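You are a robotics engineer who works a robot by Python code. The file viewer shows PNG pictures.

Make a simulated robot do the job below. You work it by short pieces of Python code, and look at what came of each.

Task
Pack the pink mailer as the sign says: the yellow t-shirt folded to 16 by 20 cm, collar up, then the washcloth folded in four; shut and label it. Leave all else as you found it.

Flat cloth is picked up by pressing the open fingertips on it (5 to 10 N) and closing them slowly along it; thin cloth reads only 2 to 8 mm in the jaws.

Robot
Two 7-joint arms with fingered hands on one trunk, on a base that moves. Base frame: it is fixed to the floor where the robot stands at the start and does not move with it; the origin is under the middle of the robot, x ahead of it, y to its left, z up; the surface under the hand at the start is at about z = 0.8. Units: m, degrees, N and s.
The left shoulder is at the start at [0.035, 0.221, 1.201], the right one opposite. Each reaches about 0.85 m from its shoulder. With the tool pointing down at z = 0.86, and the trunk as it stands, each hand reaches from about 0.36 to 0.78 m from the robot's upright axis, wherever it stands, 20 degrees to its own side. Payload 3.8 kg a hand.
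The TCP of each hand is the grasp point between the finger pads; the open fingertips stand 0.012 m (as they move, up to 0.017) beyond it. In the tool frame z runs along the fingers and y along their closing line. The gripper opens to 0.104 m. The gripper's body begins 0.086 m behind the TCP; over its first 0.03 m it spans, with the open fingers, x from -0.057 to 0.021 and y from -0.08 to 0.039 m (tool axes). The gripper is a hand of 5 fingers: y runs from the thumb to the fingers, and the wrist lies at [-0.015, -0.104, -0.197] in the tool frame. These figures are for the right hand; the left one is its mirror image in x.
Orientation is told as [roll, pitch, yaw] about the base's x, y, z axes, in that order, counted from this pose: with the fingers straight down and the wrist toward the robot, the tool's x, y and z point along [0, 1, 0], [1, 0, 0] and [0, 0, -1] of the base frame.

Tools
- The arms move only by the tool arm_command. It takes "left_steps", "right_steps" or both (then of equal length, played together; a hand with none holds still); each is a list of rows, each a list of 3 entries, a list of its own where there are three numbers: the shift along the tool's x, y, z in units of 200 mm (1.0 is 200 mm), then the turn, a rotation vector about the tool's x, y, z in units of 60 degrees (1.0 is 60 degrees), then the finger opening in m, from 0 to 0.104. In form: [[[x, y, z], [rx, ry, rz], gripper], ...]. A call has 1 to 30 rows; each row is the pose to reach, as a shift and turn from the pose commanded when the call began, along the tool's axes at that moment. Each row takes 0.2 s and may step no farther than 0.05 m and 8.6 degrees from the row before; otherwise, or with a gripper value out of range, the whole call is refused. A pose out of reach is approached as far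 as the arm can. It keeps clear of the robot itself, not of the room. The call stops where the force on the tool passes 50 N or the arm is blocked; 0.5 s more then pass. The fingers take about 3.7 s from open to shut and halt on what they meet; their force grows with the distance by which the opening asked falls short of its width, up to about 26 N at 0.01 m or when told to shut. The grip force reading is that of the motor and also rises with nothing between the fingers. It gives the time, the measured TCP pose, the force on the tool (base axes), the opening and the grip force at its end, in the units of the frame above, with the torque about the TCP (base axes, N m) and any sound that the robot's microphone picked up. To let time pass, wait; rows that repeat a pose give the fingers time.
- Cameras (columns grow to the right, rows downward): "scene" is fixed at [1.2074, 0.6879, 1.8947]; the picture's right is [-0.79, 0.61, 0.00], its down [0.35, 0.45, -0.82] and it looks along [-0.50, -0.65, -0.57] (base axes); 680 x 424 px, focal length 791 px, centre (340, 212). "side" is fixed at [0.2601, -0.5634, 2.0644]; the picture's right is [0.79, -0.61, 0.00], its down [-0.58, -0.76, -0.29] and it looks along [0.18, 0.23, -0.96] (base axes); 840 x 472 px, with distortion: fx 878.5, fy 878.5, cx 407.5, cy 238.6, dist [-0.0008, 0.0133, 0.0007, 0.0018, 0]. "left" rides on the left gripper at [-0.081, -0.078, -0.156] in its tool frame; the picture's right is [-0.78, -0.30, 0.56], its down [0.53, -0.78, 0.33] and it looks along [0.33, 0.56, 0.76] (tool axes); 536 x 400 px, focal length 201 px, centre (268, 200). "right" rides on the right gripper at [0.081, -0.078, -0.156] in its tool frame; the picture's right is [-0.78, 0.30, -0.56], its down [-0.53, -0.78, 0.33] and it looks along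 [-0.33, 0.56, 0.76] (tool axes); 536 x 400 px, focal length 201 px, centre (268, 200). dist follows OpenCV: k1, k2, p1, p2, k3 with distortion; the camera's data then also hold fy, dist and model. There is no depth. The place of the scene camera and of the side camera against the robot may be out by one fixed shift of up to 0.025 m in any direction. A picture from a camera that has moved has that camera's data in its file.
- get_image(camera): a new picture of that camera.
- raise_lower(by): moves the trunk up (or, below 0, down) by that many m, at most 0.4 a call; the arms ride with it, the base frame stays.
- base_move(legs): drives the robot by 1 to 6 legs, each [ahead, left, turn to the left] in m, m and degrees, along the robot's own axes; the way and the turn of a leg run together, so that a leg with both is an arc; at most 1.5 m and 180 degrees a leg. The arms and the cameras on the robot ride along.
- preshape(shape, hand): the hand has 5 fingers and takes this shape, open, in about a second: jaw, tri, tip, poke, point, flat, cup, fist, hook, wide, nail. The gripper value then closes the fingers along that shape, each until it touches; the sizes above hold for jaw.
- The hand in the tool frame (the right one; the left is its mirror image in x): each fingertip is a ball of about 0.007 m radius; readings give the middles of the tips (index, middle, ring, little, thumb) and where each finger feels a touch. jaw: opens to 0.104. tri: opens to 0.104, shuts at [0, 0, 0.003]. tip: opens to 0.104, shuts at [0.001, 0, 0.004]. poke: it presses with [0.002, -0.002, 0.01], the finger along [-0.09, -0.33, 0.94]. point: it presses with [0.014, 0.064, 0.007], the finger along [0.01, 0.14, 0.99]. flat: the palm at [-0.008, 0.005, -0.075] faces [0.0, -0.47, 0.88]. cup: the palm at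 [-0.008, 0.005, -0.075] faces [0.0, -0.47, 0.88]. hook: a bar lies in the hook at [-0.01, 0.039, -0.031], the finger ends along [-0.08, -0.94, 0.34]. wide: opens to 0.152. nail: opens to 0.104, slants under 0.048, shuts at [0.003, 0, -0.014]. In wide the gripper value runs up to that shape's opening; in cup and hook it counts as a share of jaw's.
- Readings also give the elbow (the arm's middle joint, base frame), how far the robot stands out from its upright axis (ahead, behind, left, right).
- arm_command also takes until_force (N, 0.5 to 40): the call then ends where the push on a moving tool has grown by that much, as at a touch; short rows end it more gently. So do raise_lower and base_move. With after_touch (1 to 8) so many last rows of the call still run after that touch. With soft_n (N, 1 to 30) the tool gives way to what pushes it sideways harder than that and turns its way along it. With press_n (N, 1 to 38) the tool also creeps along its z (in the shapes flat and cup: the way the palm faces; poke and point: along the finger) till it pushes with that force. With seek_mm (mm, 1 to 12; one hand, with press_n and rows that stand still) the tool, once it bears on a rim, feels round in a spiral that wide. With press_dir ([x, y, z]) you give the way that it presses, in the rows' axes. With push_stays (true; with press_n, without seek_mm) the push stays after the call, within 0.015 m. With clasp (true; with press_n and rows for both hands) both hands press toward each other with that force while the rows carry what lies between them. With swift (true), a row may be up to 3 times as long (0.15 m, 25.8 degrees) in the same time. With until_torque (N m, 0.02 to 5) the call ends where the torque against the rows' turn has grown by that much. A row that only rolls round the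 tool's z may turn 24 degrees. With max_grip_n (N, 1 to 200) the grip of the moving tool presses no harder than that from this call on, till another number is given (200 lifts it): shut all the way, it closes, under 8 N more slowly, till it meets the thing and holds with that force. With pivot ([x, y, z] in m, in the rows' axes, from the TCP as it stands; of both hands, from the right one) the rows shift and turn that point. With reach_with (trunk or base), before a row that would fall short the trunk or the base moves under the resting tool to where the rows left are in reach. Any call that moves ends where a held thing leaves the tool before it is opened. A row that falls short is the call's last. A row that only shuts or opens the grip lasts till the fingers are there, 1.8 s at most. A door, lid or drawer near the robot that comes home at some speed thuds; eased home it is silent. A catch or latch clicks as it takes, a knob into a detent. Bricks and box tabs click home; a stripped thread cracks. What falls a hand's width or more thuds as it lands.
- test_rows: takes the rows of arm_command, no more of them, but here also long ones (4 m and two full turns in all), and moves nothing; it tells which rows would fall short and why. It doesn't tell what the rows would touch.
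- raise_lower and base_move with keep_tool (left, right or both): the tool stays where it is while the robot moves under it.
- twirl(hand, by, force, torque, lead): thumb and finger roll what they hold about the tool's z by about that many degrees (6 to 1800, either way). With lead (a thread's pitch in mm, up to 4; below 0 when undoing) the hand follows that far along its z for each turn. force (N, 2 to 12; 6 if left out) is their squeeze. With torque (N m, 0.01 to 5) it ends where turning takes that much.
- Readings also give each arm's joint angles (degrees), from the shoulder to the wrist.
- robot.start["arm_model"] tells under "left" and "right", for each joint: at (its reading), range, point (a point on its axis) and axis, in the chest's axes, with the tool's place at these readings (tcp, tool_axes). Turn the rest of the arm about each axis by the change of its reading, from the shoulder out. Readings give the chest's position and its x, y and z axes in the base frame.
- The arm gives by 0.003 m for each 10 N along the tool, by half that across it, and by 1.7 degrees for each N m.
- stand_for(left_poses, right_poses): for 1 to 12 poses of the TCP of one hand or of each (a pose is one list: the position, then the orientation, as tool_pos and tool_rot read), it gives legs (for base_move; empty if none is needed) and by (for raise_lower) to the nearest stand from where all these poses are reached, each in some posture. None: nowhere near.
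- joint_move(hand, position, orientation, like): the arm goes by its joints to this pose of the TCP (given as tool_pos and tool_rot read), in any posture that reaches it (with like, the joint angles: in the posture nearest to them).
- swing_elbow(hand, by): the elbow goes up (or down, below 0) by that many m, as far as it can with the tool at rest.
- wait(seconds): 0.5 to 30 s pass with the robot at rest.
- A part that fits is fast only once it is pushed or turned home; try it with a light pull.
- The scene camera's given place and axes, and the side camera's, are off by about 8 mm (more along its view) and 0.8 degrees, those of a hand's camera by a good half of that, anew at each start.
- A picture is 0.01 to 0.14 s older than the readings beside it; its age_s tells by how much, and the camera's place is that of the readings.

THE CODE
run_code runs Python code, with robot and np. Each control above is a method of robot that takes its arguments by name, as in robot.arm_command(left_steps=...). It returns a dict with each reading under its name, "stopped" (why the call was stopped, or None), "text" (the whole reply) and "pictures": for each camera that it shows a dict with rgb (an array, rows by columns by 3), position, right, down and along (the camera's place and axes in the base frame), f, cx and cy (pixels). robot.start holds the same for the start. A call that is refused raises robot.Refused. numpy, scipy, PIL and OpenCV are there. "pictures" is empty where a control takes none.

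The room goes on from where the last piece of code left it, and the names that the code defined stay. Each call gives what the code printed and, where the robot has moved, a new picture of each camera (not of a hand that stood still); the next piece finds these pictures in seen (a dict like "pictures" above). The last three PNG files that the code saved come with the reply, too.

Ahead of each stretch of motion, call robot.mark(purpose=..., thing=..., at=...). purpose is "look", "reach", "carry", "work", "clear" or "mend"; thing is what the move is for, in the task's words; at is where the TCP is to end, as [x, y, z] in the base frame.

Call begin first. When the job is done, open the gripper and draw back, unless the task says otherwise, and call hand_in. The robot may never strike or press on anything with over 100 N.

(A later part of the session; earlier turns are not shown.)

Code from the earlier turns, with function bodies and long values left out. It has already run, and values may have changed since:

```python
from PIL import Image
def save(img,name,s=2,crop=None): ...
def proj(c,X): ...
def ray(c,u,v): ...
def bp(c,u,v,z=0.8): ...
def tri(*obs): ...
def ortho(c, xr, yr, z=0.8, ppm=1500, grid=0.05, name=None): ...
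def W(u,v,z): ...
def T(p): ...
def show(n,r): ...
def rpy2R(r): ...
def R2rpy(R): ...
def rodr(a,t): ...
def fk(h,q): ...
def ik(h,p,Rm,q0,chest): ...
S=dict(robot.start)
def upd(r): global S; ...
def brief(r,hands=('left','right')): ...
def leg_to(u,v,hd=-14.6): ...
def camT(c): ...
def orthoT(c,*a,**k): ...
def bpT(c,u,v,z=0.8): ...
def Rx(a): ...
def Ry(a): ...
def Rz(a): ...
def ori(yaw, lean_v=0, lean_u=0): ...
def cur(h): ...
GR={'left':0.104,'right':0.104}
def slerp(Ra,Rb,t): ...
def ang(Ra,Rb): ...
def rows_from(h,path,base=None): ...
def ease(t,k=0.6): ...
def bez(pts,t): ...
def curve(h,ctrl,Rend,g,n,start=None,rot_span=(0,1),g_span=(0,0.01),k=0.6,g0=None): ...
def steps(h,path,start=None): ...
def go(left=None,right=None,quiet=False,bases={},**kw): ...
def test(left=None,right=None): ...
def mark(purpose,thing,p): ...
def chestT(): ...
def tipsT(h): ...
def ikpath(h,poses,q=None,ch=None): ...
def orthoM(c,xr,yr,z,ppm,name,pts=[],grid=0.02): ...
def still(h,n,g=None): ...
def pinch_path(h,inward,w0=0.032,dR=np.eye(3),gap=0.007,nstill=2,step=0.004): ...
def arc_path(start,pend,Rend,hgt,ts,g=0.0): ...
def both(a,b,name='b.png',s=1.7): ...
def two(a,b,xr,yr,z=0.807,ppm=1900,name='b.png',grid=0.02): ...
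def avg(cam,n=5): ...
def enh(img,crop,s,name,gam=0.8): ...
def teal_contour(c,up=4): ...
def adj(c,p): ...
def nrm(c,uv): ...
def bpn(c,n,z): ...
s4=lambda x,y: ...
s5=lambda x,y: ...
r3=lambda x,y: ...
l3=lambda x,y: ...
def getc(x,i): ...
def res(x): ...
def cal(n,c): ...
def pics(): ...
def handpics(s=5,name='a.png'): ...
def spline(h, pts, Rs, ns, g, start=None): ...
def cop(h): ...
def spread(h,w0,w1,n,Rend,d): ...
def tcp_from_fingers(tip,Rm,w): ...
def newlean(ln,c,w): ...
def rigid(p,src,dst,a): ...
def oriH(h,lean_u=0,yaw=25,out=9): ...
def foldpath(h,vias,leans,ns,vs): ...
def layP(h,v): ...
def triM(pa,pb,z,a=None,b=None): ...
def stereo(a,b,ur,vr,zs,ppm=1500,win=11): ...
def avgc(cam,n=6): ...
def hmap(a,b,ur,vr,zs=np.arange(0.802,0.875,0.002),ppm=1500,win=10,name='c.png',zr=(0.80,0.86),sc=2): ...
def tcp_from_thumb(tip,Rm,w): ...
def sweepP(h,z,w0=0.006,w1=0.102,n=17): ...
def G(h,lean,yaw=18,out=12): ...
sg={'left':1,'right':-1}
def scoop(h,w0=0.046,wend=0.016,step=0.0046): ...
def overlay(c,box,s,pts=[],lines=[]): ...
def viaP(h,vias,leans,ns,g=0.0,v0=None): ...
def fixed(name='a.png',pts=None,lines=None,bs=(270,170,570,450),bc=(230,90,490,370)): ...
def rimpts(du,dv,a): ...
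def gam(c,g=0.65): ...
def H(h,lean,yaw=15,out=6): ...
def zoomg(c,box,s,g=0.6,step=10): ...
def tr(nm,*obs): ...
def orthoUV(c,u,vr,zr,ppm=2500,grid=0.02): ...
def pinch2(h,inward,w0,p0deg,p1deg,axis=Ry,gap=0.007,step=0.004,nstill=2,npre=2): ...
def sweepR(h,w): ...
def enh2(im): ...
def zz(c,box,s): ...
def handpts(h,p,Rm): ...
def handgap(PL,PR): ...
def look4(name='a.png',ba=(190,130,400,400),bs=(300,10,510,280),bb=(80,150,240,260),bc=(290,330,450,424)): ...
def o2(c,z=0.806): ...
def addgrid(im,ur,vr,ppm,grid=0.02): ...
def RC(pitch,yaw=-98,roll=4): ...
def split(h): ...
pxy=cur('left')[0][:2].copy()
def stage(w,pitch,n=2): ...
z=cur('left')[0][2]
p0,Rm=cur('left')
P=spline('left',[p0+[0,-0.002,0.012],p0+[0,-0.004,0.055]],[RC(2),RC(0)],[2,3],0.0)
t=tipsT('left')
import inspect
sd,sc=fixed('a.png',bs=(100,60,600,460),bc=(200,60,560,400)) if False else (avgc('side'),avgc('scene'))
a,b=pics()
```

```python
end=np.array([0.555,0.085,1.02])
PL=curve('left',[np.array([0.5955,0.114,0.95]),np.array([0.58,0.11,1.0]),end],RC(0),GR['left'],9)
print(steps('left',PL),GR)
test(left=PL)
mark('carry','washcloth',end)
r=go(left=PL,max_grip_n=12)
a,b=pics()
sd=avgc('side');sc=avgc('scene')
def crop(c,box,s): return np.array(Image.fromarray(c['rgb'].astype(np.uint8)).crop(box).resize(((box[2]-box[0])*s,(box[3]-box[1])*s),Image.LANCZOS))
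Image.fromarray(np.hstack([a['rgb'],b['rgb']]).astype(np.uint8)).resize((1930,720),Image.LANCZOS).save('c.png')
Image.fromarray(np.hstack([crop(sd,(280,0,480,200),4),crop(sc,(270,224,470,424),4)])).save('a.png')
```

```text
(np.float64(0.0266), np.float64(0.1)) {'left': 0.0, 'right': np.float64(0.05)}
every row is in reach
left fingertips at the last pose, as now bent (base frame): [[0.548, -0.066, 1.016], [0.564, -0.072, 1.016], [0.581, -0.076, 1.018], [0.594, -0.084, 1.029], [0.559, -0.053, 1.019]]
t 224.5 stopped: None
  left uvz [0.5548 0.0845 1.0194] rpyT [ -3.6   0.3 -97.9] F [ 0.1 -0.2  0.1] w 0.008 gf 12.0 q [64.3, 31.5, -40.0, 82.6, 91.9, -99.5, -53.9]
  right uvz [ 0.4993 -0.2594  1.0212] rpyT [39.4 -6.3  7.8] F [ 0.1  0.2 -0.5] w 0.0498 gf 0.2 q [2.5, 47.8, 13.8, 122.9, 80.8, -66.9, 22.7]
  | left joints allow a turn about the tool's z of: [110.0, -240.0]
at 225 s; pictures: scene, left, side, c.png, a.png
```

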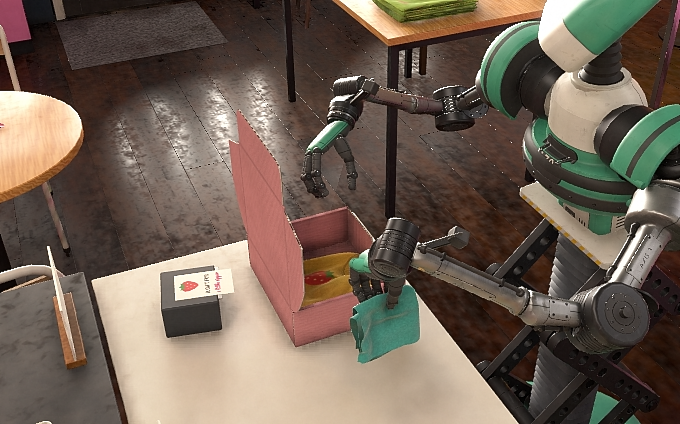

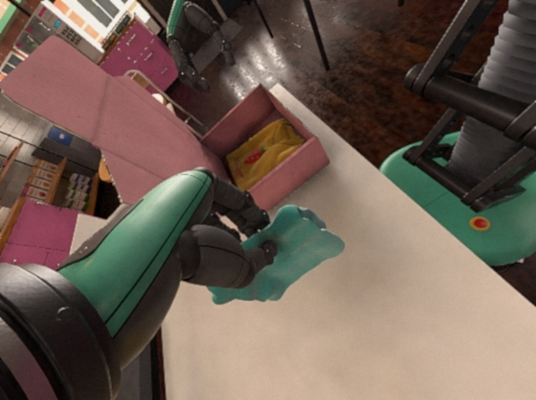

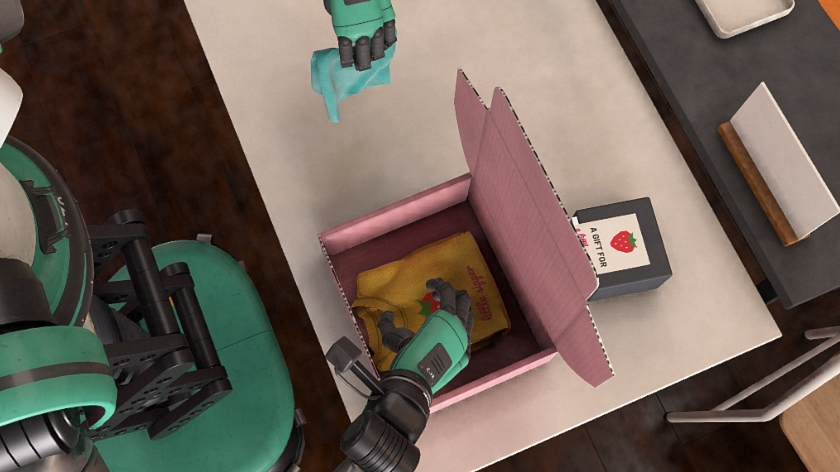

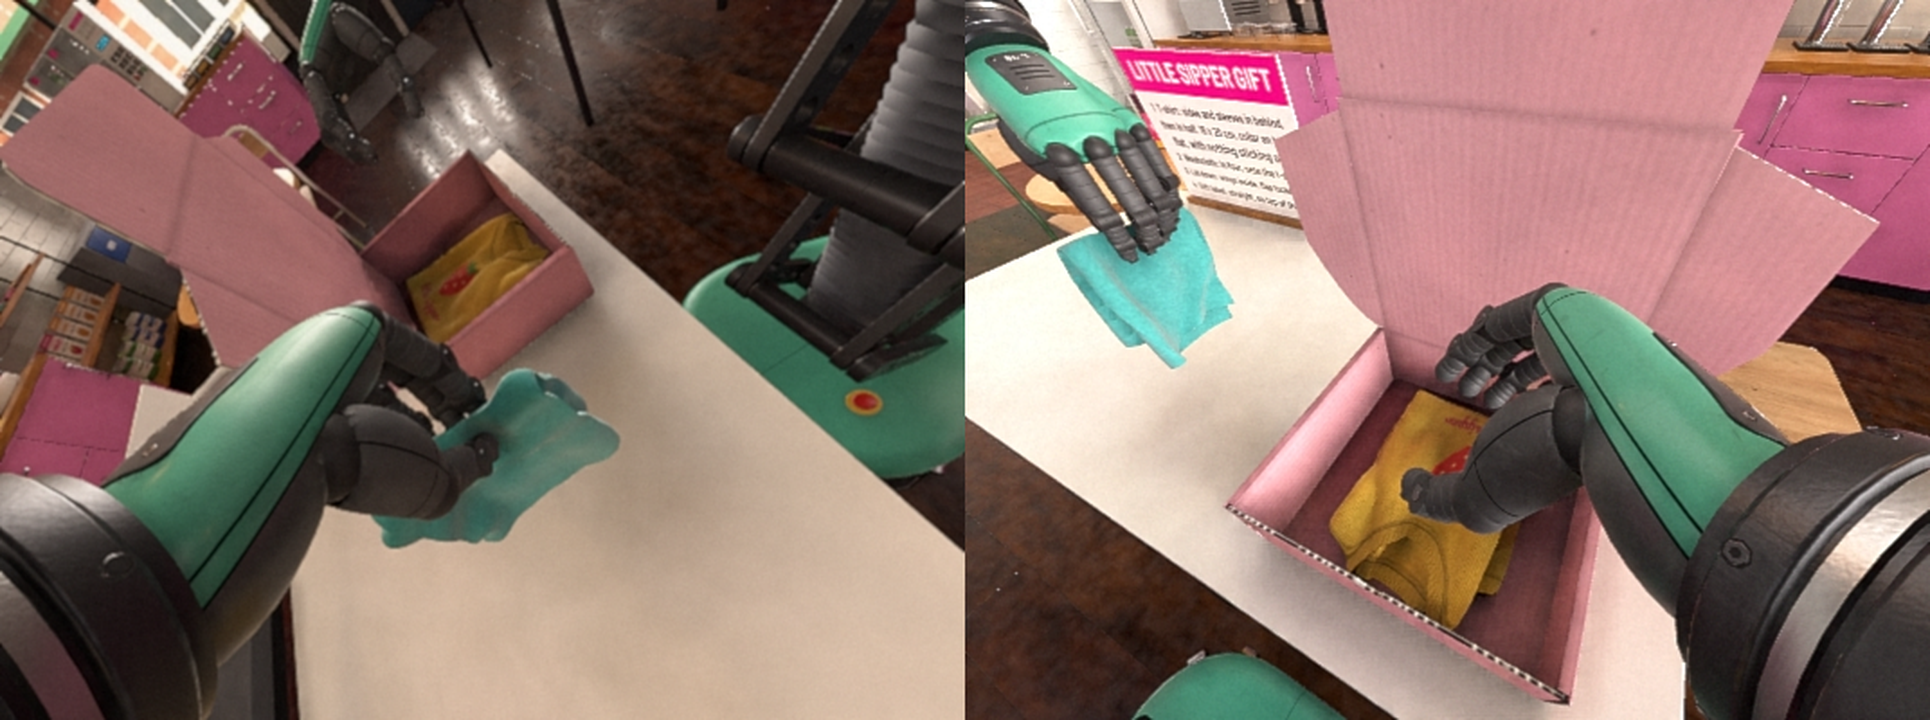

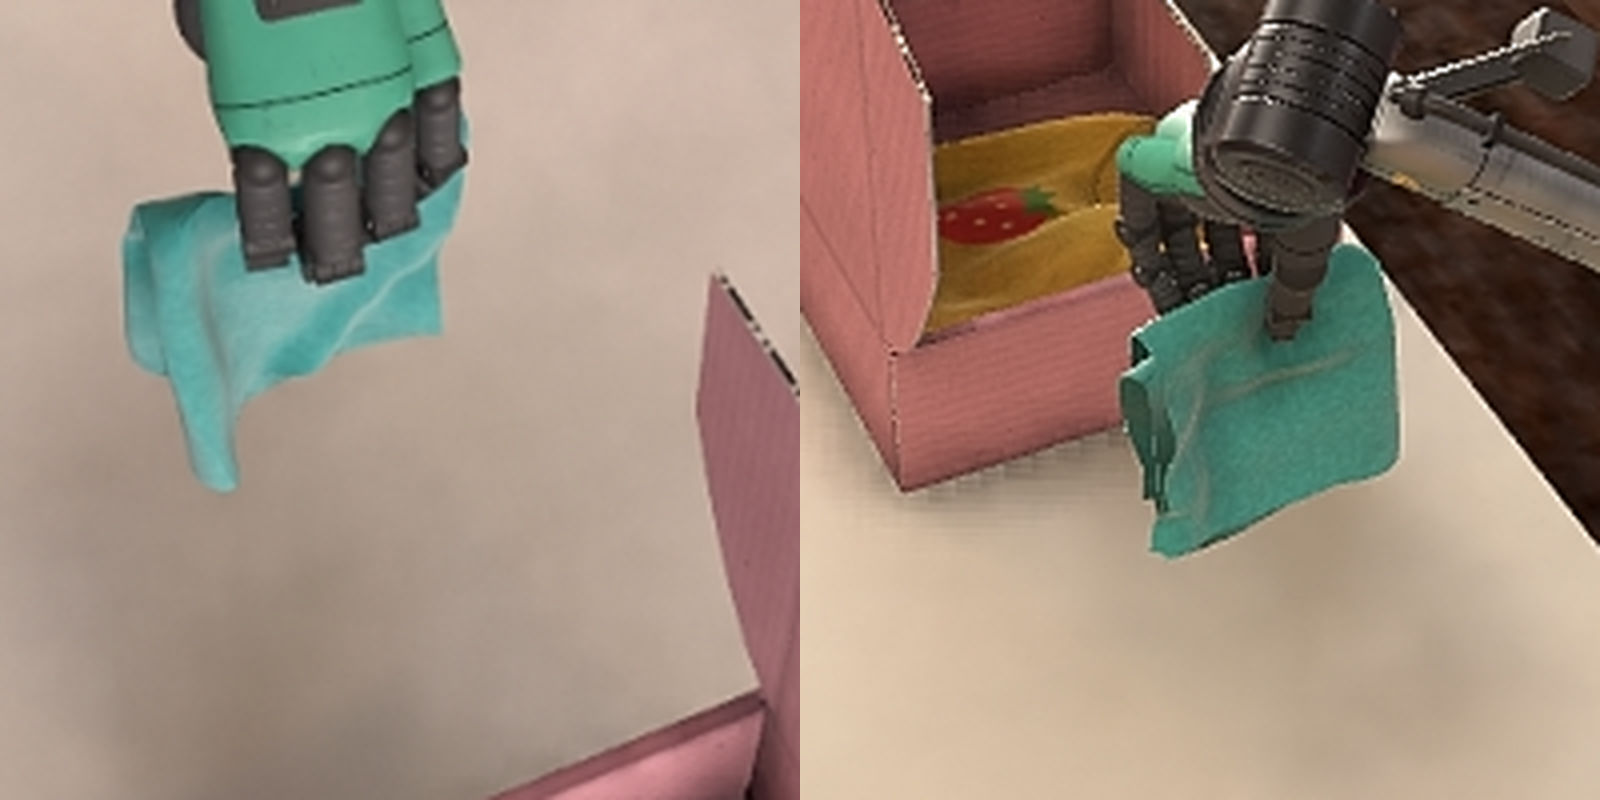

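```python
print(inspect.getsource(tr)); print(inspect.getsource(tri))
Lc,Rc=a,b
tr('near top',(sd,(312.5,52)),(sc,(406,285.5)),(Rc,(52,138)),(Lc,(289,206)))
tr('near bottom R half',(sd,(336,122)),(Rc,(118,203)))
tr('far bottom R half',(sd,(390,83)),(Rc,(147,177)))
tr('near bottom L half',(sc,(418.5,340.5)),(Lc,(343,247)),(Rc,(89,192)))
tr('far bottom L half',(sc,(361,363)),(Lc,(274,300)))
tr('far top',(sc,(354,308)),(Lc,(215,302)))
Image.fromarray(np.hstack([crop(Lc,(190,180,370,320),5),crop(Rc,(20,90,200,230),5)])).save('a.png')
```

```text
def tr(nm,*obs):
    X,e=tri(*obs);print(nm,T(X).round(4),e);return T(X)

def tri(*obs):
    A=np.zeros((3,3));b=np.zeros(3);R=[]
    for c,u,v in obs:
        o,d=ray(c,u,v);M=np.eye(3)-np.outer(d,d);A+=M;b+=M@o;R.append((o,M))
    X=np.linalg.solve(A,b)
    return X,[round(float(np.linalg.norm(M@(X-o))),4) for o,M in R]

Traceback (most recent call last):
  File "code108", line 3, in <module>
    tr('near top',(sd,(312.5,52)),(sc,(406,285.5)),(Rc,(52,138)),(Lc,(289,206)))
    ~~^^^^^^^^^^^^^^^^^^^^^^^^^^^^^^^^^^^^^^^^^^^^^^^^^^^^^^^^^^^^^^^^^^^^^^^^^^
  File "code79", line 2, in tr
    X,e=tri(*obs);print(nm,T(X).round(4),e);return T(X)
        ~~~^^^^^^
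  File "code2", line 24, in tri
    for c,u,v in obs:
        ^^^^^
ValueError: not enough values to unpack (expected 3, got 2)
at 225 s; pictures: none, as the robot has not moved
```

```python
tr('near top',(sd,312.5,52),(sc,406,285.5),(Rc,52,138),(Lc,289,206))
tr('near bottom R half',(sd,336,122),(Rc,118,203))
tr('far bottom R half',(sd,390,83),(Rc,147,177))
tr('near bottom L half',(sc,418.5,340.5),(Lc,343,247),(Rc,89,192))
tr('far bottom L half',(sc,361,363),(Lc,274,300))
tr('far top',(sc,354,308),(Lc,215,302))
Image.fromarray(np.hstack([crop(Lc,(190,180,370,320),5),crop(Rc,(20,90,200,230),5)])).save('a.png')
```

```text
near top [0.5153 0.0851 1.0422] [0.008, 0.0077, 0.0037, 0.0021]
near bottom R half [0.513  0.0458 0.9171] [0.0013, 0.0013]
far bottom R half [0.6082 0.0865 0.8912] [0.0053, 0.0053]
near bottom L half [0.5058 0.1032 0.9299] [0.0003, 0.0019, 0.002]
far bottom L half [0.6168 0.1093 0.9283] [0.0001, 0.0001]
far top [0.62   0.1029 1.0377] [0.0078, 0.0078]
at 225 s; pictures: a.png
```

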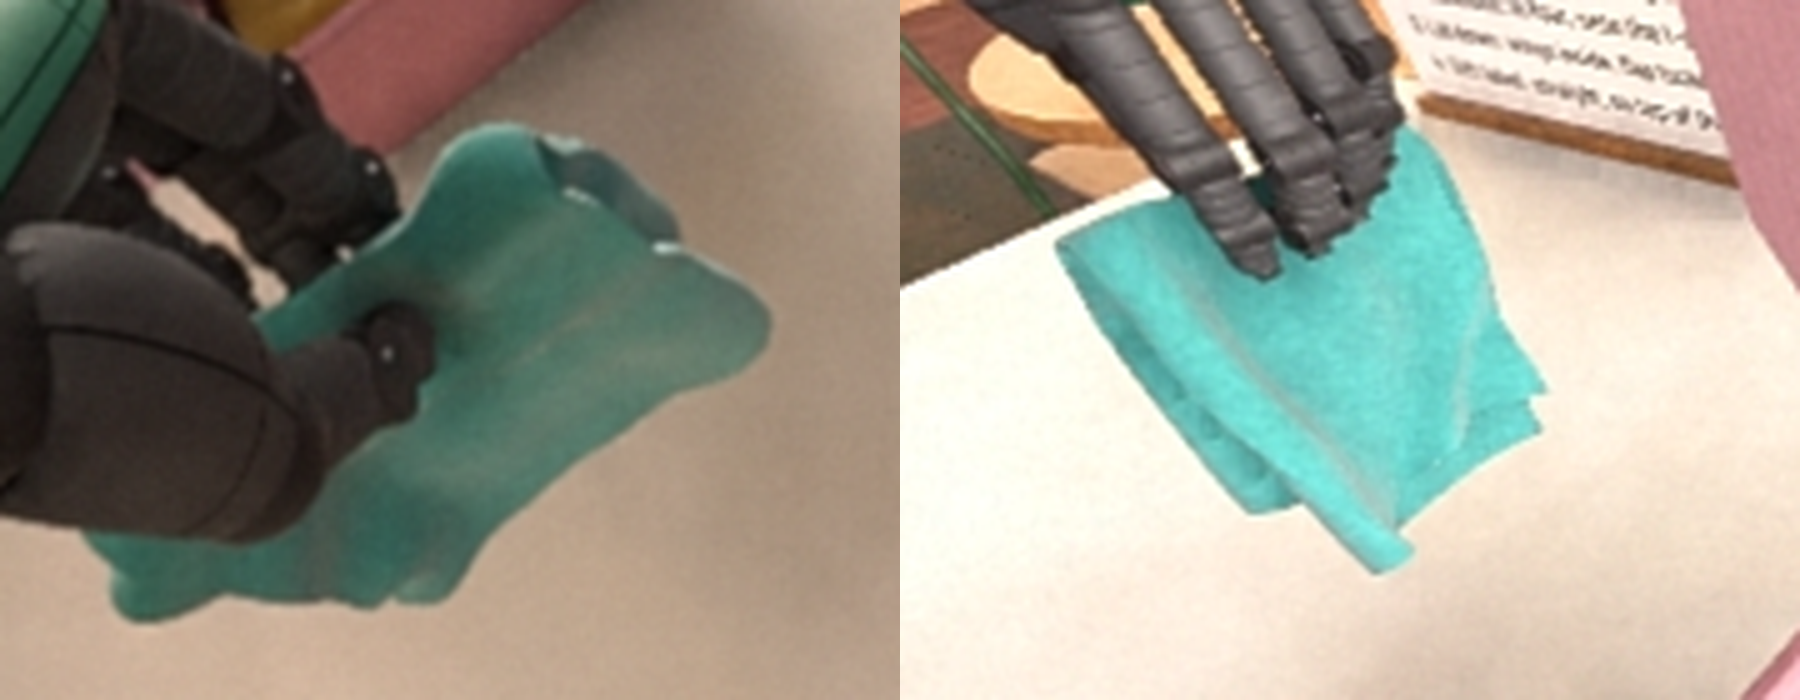

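```python
def chest_at(u,v,dz=0):
    cp,cR=chestT();x,y,h=S['robot x, y, heading'];b=T([x,y,0])
    return cp+np.array([u-b[0],v-b[1],dz]),cR
UH,ZH=0.663,0.890
VC={'left':-0.103,'right':-0.358}
def lidax(beta):
    b=np.radians(beta);return np.array([-np.cos(b),0,np.sin(b)]),np.array([np.sin(b),0,np.cos(b)])
def wingax(h,beta,phi):
    e2,nL=lidax(beta);f=np.radians(phi);sv=np.array([0,sg[h],0.])
    return np.cos(f)*sv-np.sin(f)*nL,e2,np.cos(f)*nL+np.sin(f)*sv
def wingpt(h,beta,phi,r,d):
    e1,e2,n=wingax(h,beta,phi);return np.array([UH,VC[h],ZH])+r*e2+d*e1
def wingR(h,beta,psi,al):
    e1,e2,n=wingax(h,beta,psi);a=np.radians(al)
    z=-(np.cos(a)*e2+np.sin(a)*e1);y=n;return np.column_stack([np.cross(y,z),y,z])
def flapax(beta,gam): return lidax(beta-gam)
def flappt(beta,gam,s,v): 
    return np.array([UH,v,ZH])+0.231*lidax(beta)[0]+s*flapax(beta,gam)[0]
ch=chest_at(0.02,-0.2285)
print('cloth')
def RW(lean,yaw=-104): return Rx(-lean)@RC(0,yaw)
ikpath('left',[((0.52,-0.108,1.02),RC(0)),((0.53,-0.135,0.945),RW(-5)),((0.532,-0.2,0.90),RW(-15)),((0.532,-0.265,0.85),RW(-28))],ch=ch)
print('flap')
q=ikpath('right',[(flappt(90,g,0.068,-0.245),ori(0,0,-p)) for g,p in [(0,10),(40,35),(80,55),(130,75)]],ch=ch)
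print('wings')
for al in (90,70):
  for h in ('left','right'):
    ikpath(h,[(wingpt(h,90,f,0.16,0.062),wingR(h,90,ps,al)) for f,ps in [(0,10),(45,40),(90,58),(120,62)]],ch=ch)
  P=[[(wingpt(h,90,f,0.16,0.062),wingR(h,90,ps,al),0) for f,ps in [(0,10),(45,40),(90,58),(120,55),(120,62),(120,68)]] for h in ('left','right')]
  print(handgap(*P))
```

```text
cloth
left [ 0.52  -0.108  1.02 ] err 0.000 0.0 q [  65.   31.  -40.   82.   92. -100.  -54.] elbow [0.29 0.13 1.09] wrist [ 0.56 -0.04  1.17]
left [ 0.53  -0.135  0.945] err 0.000 0.0 q [ 64.  25. -47.  73.  86. -97. -63.] elbow [0.3  0.1  1.08] wrist [ 0.57 -0.09  1.1 ]
left [ 0.532 -0.2    0.9  ] err 0.000 0.0 q [ 67.  12. -57.  63.  76. -94. -59.] elbow [0.32 0.03 1.08] wrist [ 0.57 -0.18  1.06]
left [ 0.532 -0.265  0.85 ] err 0.000 0.0 q [ 72.  -9. -66.  35.  68. -90. -60.] elbow [ 0.32 -0.08  1.1 ] wrist [ 0.57 -0.28  1.01]
flap
right [ 0.663 -0.245  1.189] err 0.000 0.0 q [ 88.   8. -49.  73.  31. -93.  42.] elbow [ 0.35 -0.47  1.19] wrist [ 0.57 -0.26  1.33]
right [ 0.619 -0.245  1.173] err 0.000 0.0 q [ 74.  21. -56. 107.   9. -87.  57.] elbow [ 0.32 -0.53  1.12] wrist [ 0.47 -0.26  1.26]
right [ 0.596 -0.245  1.133] err 0.000 0.0 q [ 64.  29. -67. 117. -21. -79.  73.] elbow [ 0.29 -0.57  1.07] wrist [ 0.43 -0.26  1.16]
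right [ 0.611 -0.245  1.077] err 0.000 0.0 q [ 58.  29. -80. 105. -56. -74.  97.] elbow [ 0.27 -0.57  1.05] wrist [ 0.44 -0.26  1.05]
wings
left [ 0.663 -0.041  1.05 ] err 0.000 0.0 q [ 34.  36. -18.  78. 117. -37.  15.] elbow [0.2  0.16 1.  ] wrist [0.57 0.1  1.04]
left [ 0.619 -0.059  1.05 ] err 0.000 0.0 q [ 26.  54. -38. 112. 150.  27.  -6.] elbow [0.15 0.22 1.04] wrist [0.47 0.01 1.04]
left [ 0.601 -0.103  1.05 ] err 0.000 0.0 q [ 26.  37. -43. 118. 141.  58. -16.] elbow [0.16 0.15 0.98] wrist [ 0.43 -0.08  1.04]
left [ 0.609 -0.134  1.05 ] err 0.000 0.0 q [ 29.  29. -46. 113. 136.  64. -18.] elbow [0.18 0.11 0.97] wrist [ 0.44 -0.13  1.04]
right [ 0.663 -0.42   1.05 ] err 0.000 0.0 q [ 32.  20.   2.  77.  94. -52.  20.] elbow [ 0.21 -0.55  0.97] wrist [ 0.57 -0.56  1.03]
right [ 0.619 -0.402  1.05 ] err 0.000 0.0 q [ 12. -11.  13. 112.  41. -39.  43.] elbow [ 0.12 -0.4   0.92] wrist [ 0.47 -0.47  1.03]
right [ 0.601 -0.358  1.05 ] err 0.000 0.0 q [  2. -20.  -3. 118. -17. -24.  85.] elbow [ 0.07 -0.35  0.93] wrist [ 0.43 -0.38  1.03]
right [ 0.609 -0.327  1.05 ] err 0.000 0.0 q [  3. -20. -10. 113. -46. -25. 112.] elbow [ 0.07 -0.34  0.93] wrist [ 0.44 -0.34  1.03]
[0.345 0.28  0.18  0.12  0.094 0.048]
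left [ 0.663 -0.041  1.05 ] err 0.000 0.0 q [ 38.  37. -16.  84.  86. -47.  34.] elbow [0.21 0.16 1.02] wrist [0.57 0.09 1.09]
left [ 0.619 -0.059  1.05 ] err 0.000 0.0 q [ 17.  20.  -6. 117.  18. -51.  83.] elbow [0.14 0.09 0.94] wrist [0.47 0.01 1.09]
left [ 0.601 -0.103  1.05 ] err 0.000 0.0 q [ 13.   2. -16. 122. -23. -60. 100.] elbow [ 0.13 -0.01  0.92] wrist [ 0.44 -0.08  1.09]
left [ 0.609 -0.134  1.05 ] err 0.000 0.0 q [ 16.  -4. -21. 117. -35. -62. 105.] elbow [ 0.14 -0.04  0.92] wrist [ 0.44 -0.13  1.09]
right [ 0.663 -0.42   1.05 ] err 0.000 0.0 q [ 37.  27.  -4.  83.  76. -56.  31.] elbow [ 0.22 -0.58  1.  ] wrist [ 0.57 -0.55  1.09]
right [ 0.619 -0.402  1.05 ] err 0.000 0.0 q [ 16.   8.   1. 116.  20. -54.  69.] elbow [ 0.14 -0.49  0.92] wrist [ 0.47 -0.47  1.09]
right [ 0.601 -0.358  1.05 ] err 0.000 0.0 q [ 10. -12.  -9. 122. -23. -55.  86.] elbow [ 0.11 -0.39  0.92] wrist [ 0.44 -0.38  1.09]
right [ 0.609 -0.327  1.05 ] err 0.000 0.0 q [ 11. -18. -14. 117. -37. -54.  92.] elbow [ 0.11 -0.35  0.93] wrist [ 0.44 -0.33  1.09]
[0.345 0.28  0.18  0.12  0.088 0.043]
at 225 s; pictures: none, as the robot has not moved
```

```python
leg=leg_to(0.02,-0.2285);print(leg)
mark('carry','washcloth',(0.518,-0.108,1.02))
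r=upd(robot.base_move(legs=[leg]));brief(r)
x,y,h=S['robot x, y, heading'];print(T([x,y,0]),h)
a,b=pics();sd=avgc('side');sc=avgc('scene')
Image.fromarray(np.hstack([a['rgb'],b['rgb']]).astype(np.uint8)).resize((1930,720),Image.LANCZOS).save('c.png')
Image.fromarray(np.hstack([overlay(sd,(280,130,580,430),3,[],[rimpts(0.021,0,0)]),overlay(sc,(200,100,500,400),3,[],[rimpts(0.021,0,0)])])).save('a.png')
```

```text
[-0.03595411284710817, -0.19217705087737924, 0.20000000000000107]
t 227.7 stopped: None
  left uvz [ 0.5174 -0.1062  1.0199] rpyT [ -3.7   0.3 -97.6] F [ 0.  -0.5  0.1] w 0.008 gf 11.9 q [64.4, 31.5, -39.9, 82.5, 92.0, -99.6, -53.9]
  right uvz [ 0.4635 -0.4503  1.0209] rpyT [39.5 -6.3  8.1] F [ 0.   0.2 -0.5] w 0.0498 gf 0.0 q [2.4, 47.8, 13.8, 122.9, 80.8, -66.9, 22.7]
[ 0.0235 -0.2324  0.    ] -14.5
at 230 s; pictures: scene, right, left, side, c.png, a.png
```

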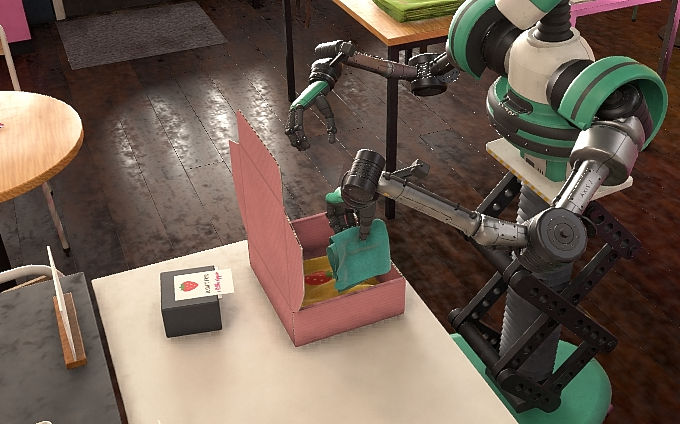

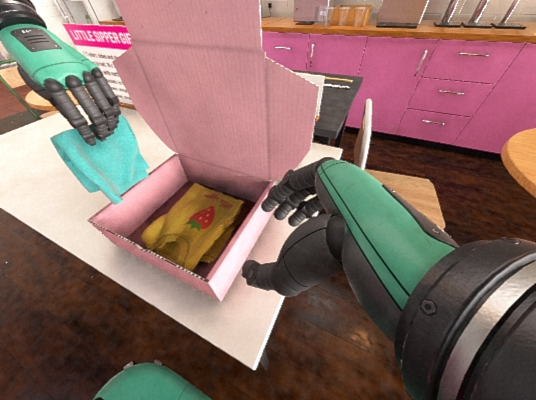

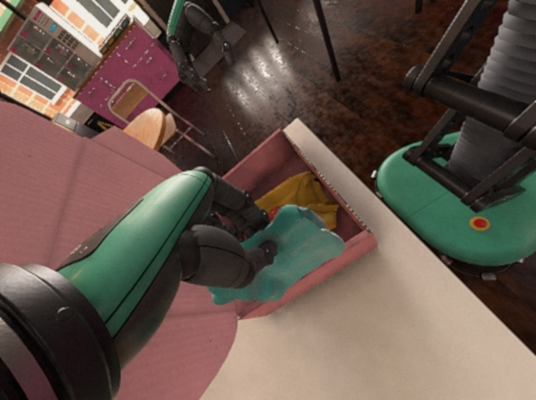

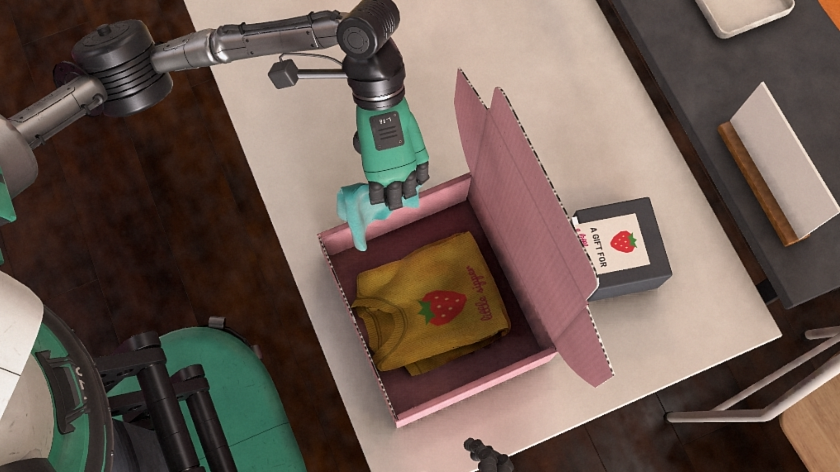

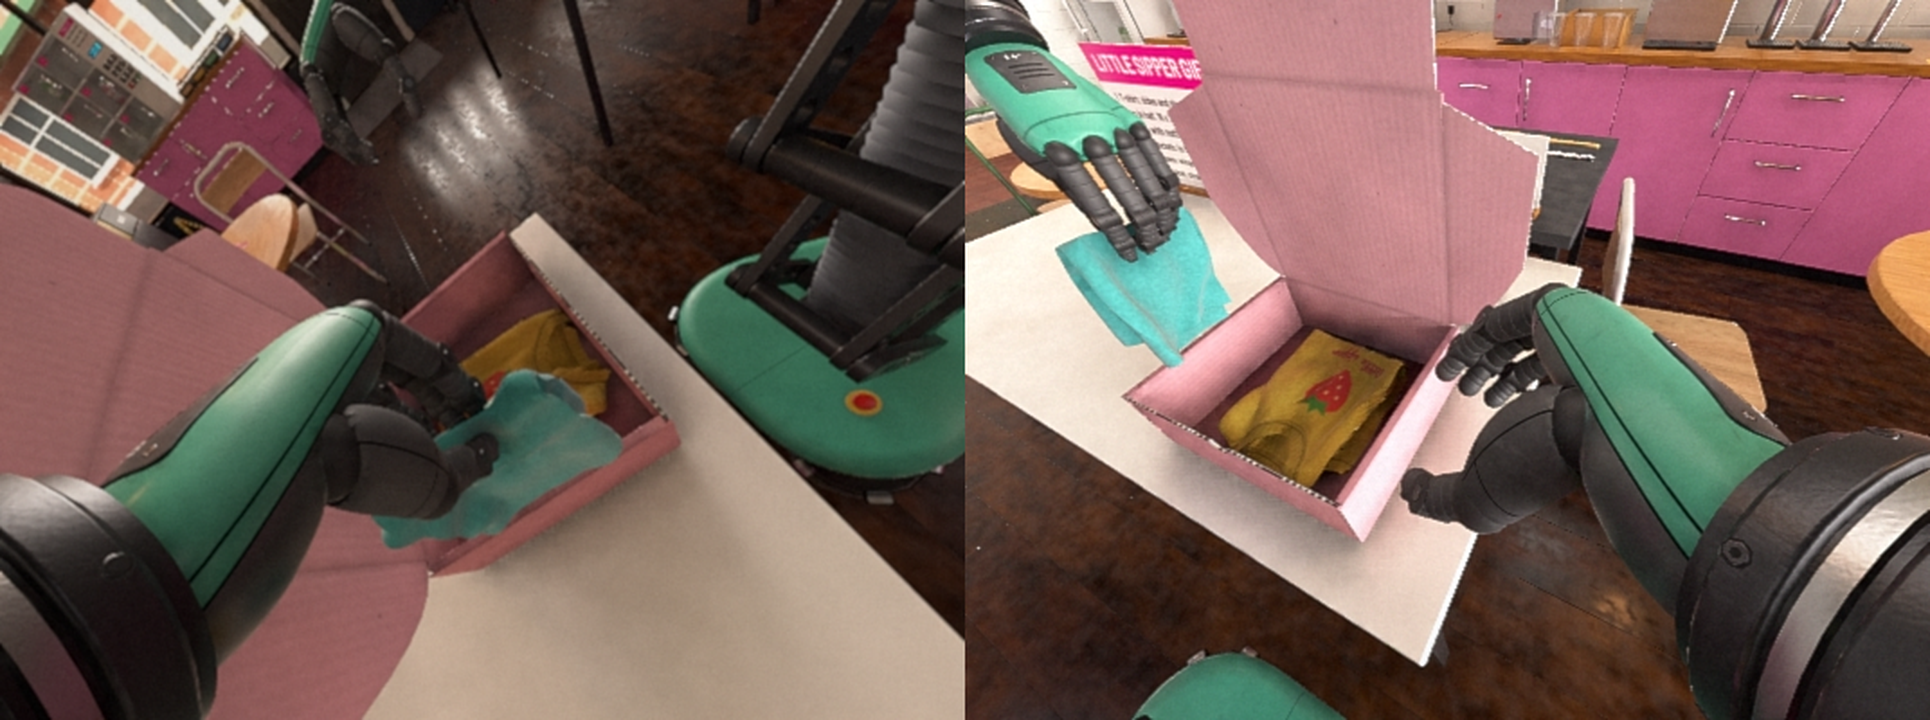

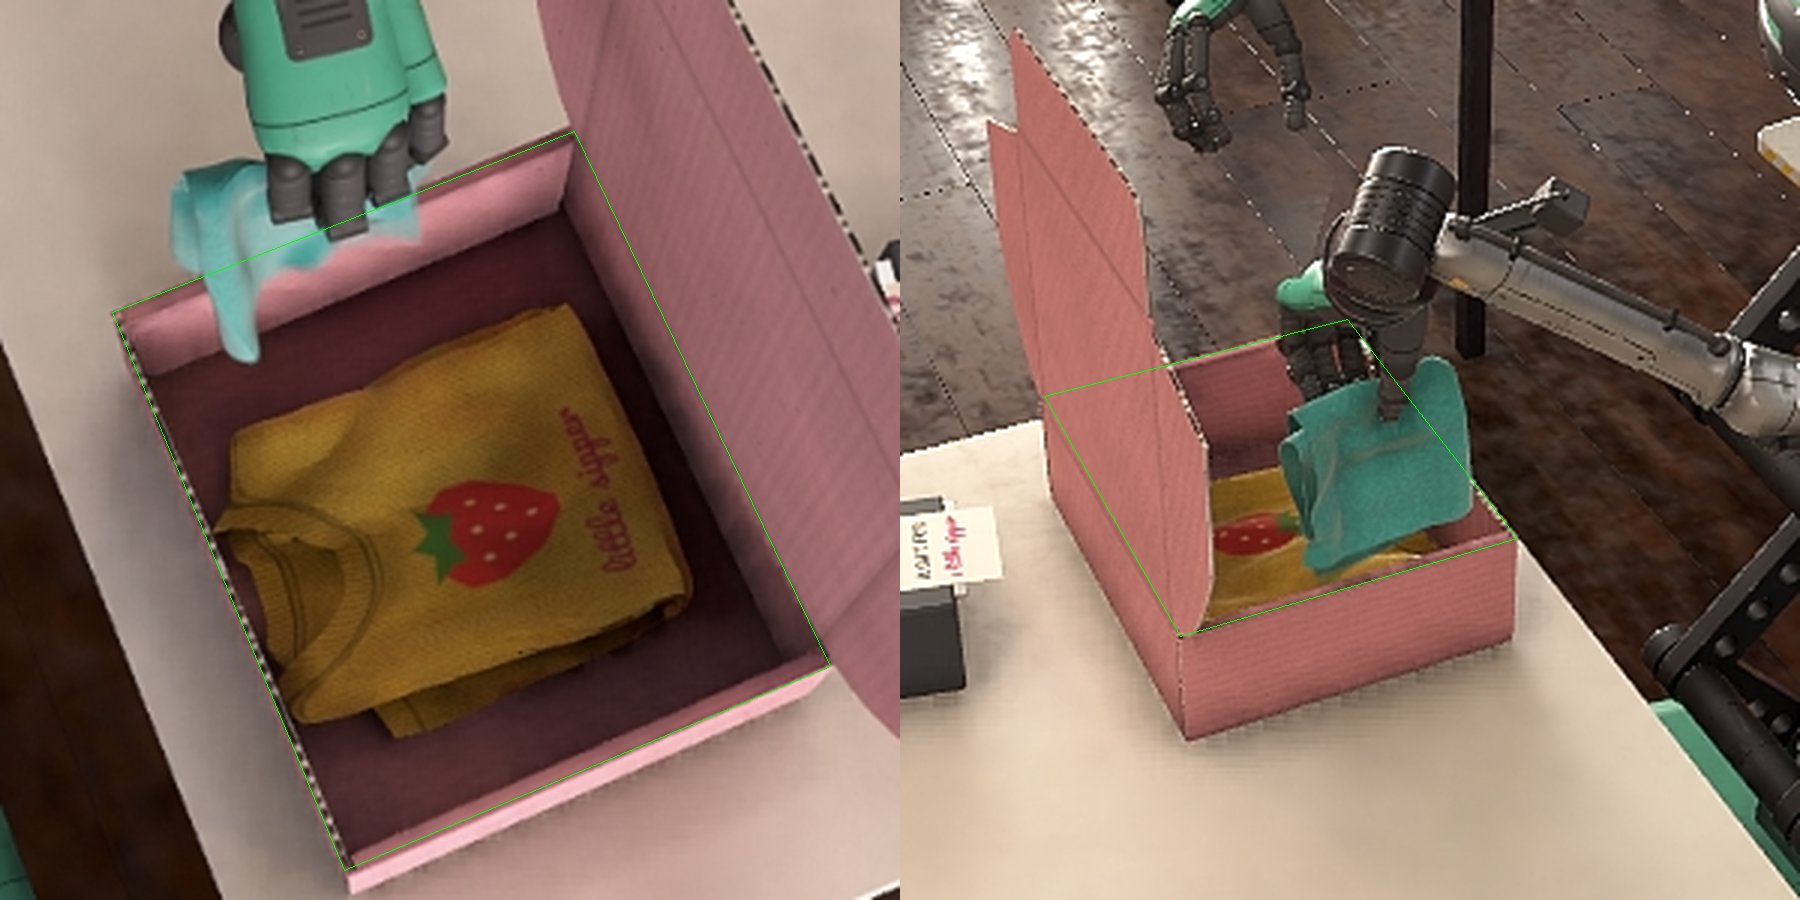

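```python
pts=[(0.527,-0.138,0.99),(0.531,-0.155,0.94),(0.532,-0.21,0.897),(0.532,-0.265,0.853)]
PL=spline('left',pts,[RW(-2,-101),RW(-8),RW(-18),RW(-27)],[3,3,5,6],0.0)
print(steps('left',PL));test(left=PL)
print(handgap(PL,still('right',len(PL))).min())
mark('carry','washcloth',pts[-1])
r=go(left=PL,max_grip_n=12)
def views(bs=(280,130,580,430),bc=(200,100,500,400),lines=None,pts=[]):
    a,b=pics();sd=avgc('side');sc=avgc('scene');lines=[rimpts(0.021,0,0)] if lines is None else lines
    Image.fromarray(np.hstack([a['rgb'],b['rgb']]).astype(np.uint8)).resize((1930,720),Image.LANCZOS).save('c.png')
    Image.fromarray(np.hstack([overlay(sd,bs,3,pts,lines),overlay(sc,bc,3,pts,lines)])).save('a.png')
    return a,b,sd,sc
Lc,Rc,sd,sc=views()
```

```text
(np.float64(0.0183), np.float64(2.2))
every row is in reach
left fingertips at the last pose, as now bent (base frame): [[0.438, -0.393, 0.846], [0.453, -0.401, 0.844], [0.47, -0.406, 0.845], [0.482, -0.42, 0.853], [0.45, -0.385, 0.855]]
0.113
t 234.1 stopped: None
  left uvz [ 0.5325 -0.2638  0.8538] rpyT [ -11.2   26.1 -105.5] F [-0.2 -0.1  0.5] w 0.008 gf 12.1 q [73.6, -8.2, -68.9, 35.7, 72.6, -89.4, -59.4]
  right uvz [ 0.4639 -0.4493  1.0214] rpyT [39.4 -6.3  8.1] F [ 0.  -0.1 -0.2] w 0.0498 gf 0.1 q [2.4, 47.8, 13.7, 122.9, 80.8, -66.9, 22.7]
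  | left joints allow a turn about the tool's z of: [0.0, -140.0]
at 234 s; pictures: scene, left, side, c.png, a.png
```

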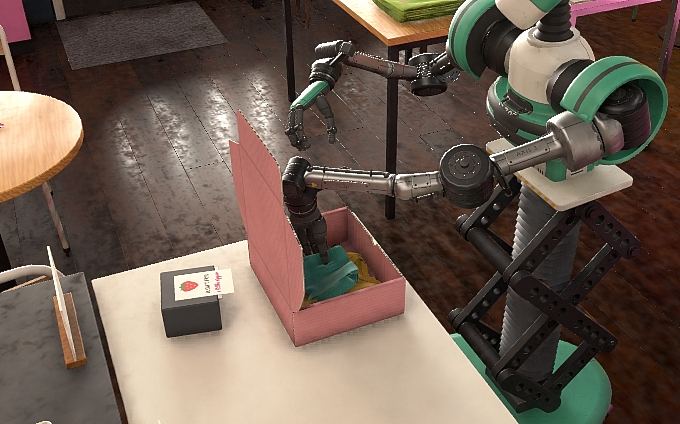

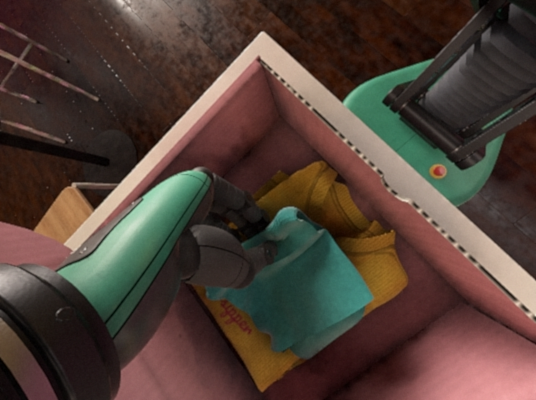

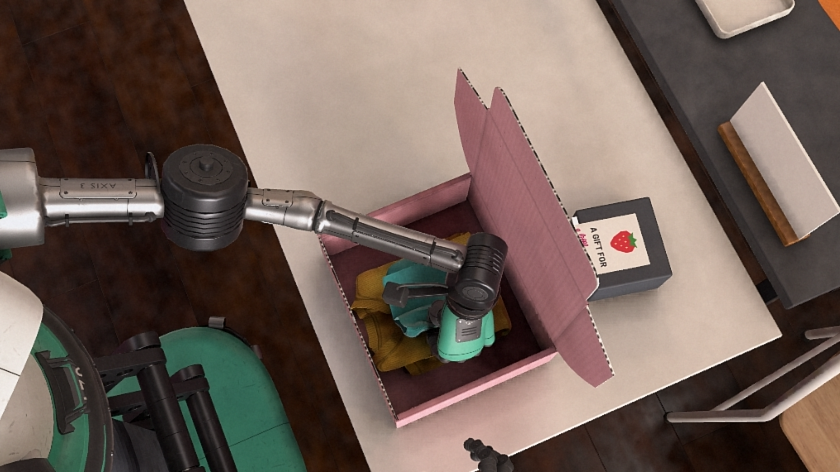

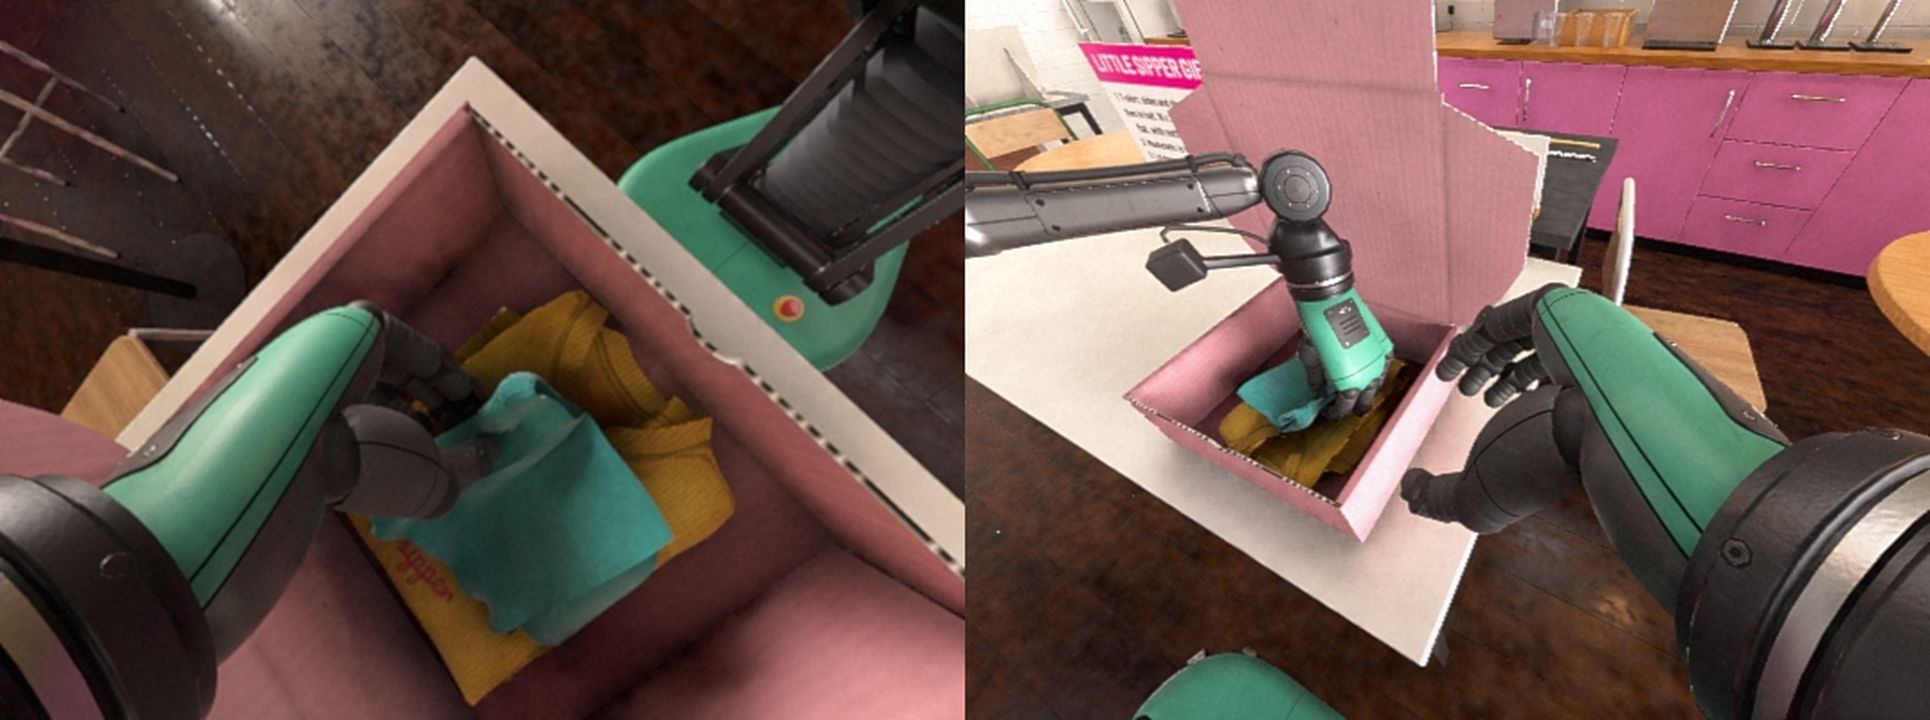

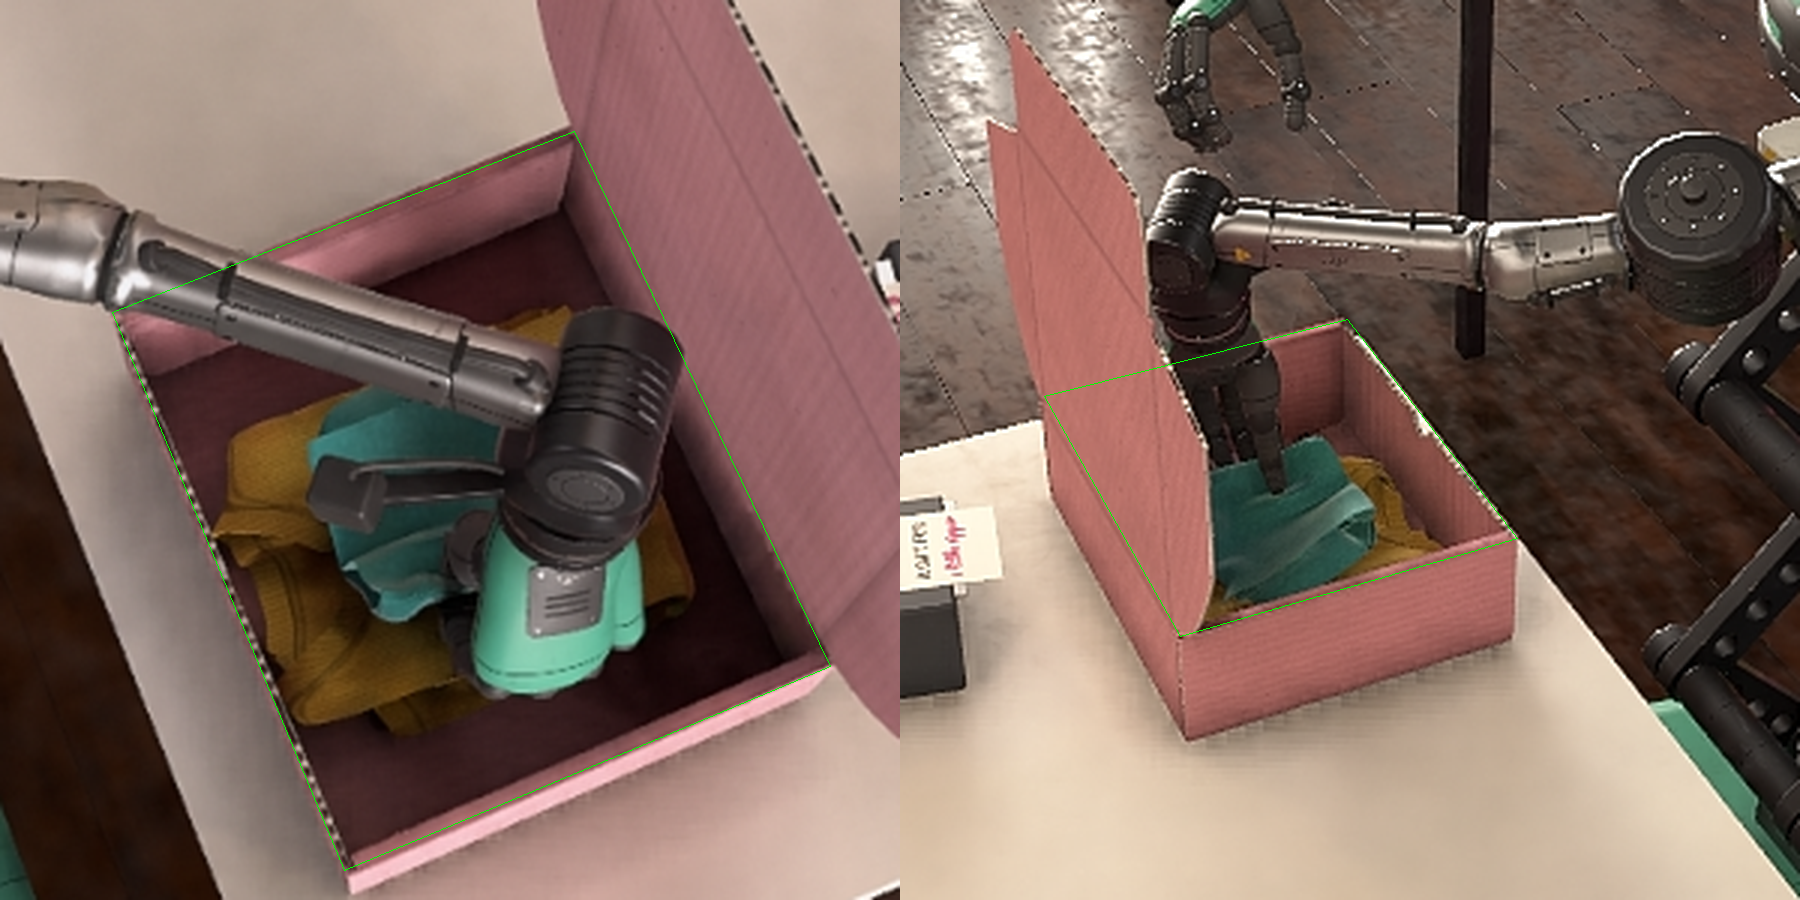

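```python
for nm,(x,y) in dict(tailfar=(548,645),tailnear=(672,540),tailmid=(655,570),topfar=(497,633),nearridge=(520,375),farridge=(375,535),shirtFL=(473,705),shirtNL=(733,500),collarL=(711,420),collarR=(583,292),collarmid=(630,345),wallfloorR=(497,208),wallfloorL=(838,543)).items():
    print(nm,[np.round(bpT(Lc,x/1.8,y/1.8,z),3) for z in (0.805,0.82,0.835)])
tr('collarL',(Lc,711/1.8,420/1.8),(sd,280+215/3,130+533/3))
Image.fromarray(crop(Lc,(170,110,470,400),5)).save('b.png')
```

```text
tailfar [array([ 0.599, -0.145,  0.805]), array([ 0.591, -0.152,  0.82 ]), array([ 0.584, -0.159,  0.835])]
tailnear [array([ 0.5  , -0.149,  0.805]), array([ 0.499, -0.156,  0.82 ]), array([ 0.498, -0.163,  0.835])]
tailmid [array([ 0.519, -0.142,  0.805]), array([ 0.517, -0.15 ,  0.82 ]), array([ 0.514, -0.157,  0.835])]
topfar [array([ 0.621, -0.167,  0.805]), array([ 0.612, -0.173,  0.82 ]), array([ 0.603, -0.179,  0.835])]
nearridge [array([ 0.502, -0.277,  0.805]), array([ 0.5  , -0.276,  0.82 ]), array([ 0.499, -0.274,  0.835])]
farridge [array([ 0.65 , -0.263,  0.805]), array([ 0.639, -0.263,  0.82 ]), array([ 0.628, -0.262,  0.835])]
shirtFL [array([ 0.663, -0.144,  0.805]), array([ 0.651, -0.151,  0.82 ]), array([ 0.64 , -0.158,  0.835])]
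shirtNL [array([ 0.46 , -0.147,  0.805]), array([ 0.462, -0.154,  0.82 ]), array([ 0.463, -0.161,  0.835])]
collarL [array([ 0.438, -0.186,  0.805]), array([ 0.441, -0.19 ,  0.82 ]), array([ 0.444, -0.195,  0.835])]
collarR [array([ 0.438, -0.289,  0.805]), array([ 0.441, -0.287,  0.82 ]), array([ 0.443, -0.285,  0.835])]
collarmid [array([ 0.44 , -0.246,  0.805]), array([ 0.443, -0.247,  0.82 ]), array([ 0.446, -0.247,  0.835])]
wallfloorR [array([ 0.438, -0.37 ,  0.805]), array([ 0.441, -0.362,  0.82 ]), array([ 0.444, -0.355,  0.835])]
wallfloorL [array([ 0.437, -0.101,  0.805]), array([ 0.44 , -0.111,  0.82 ]), array([ 0.443, -0.121,  0.835])]
collarL [ 0.437  -0.184   0.7991] [0.0002, 0.0002]
at 234 s; pictures: b.png
```

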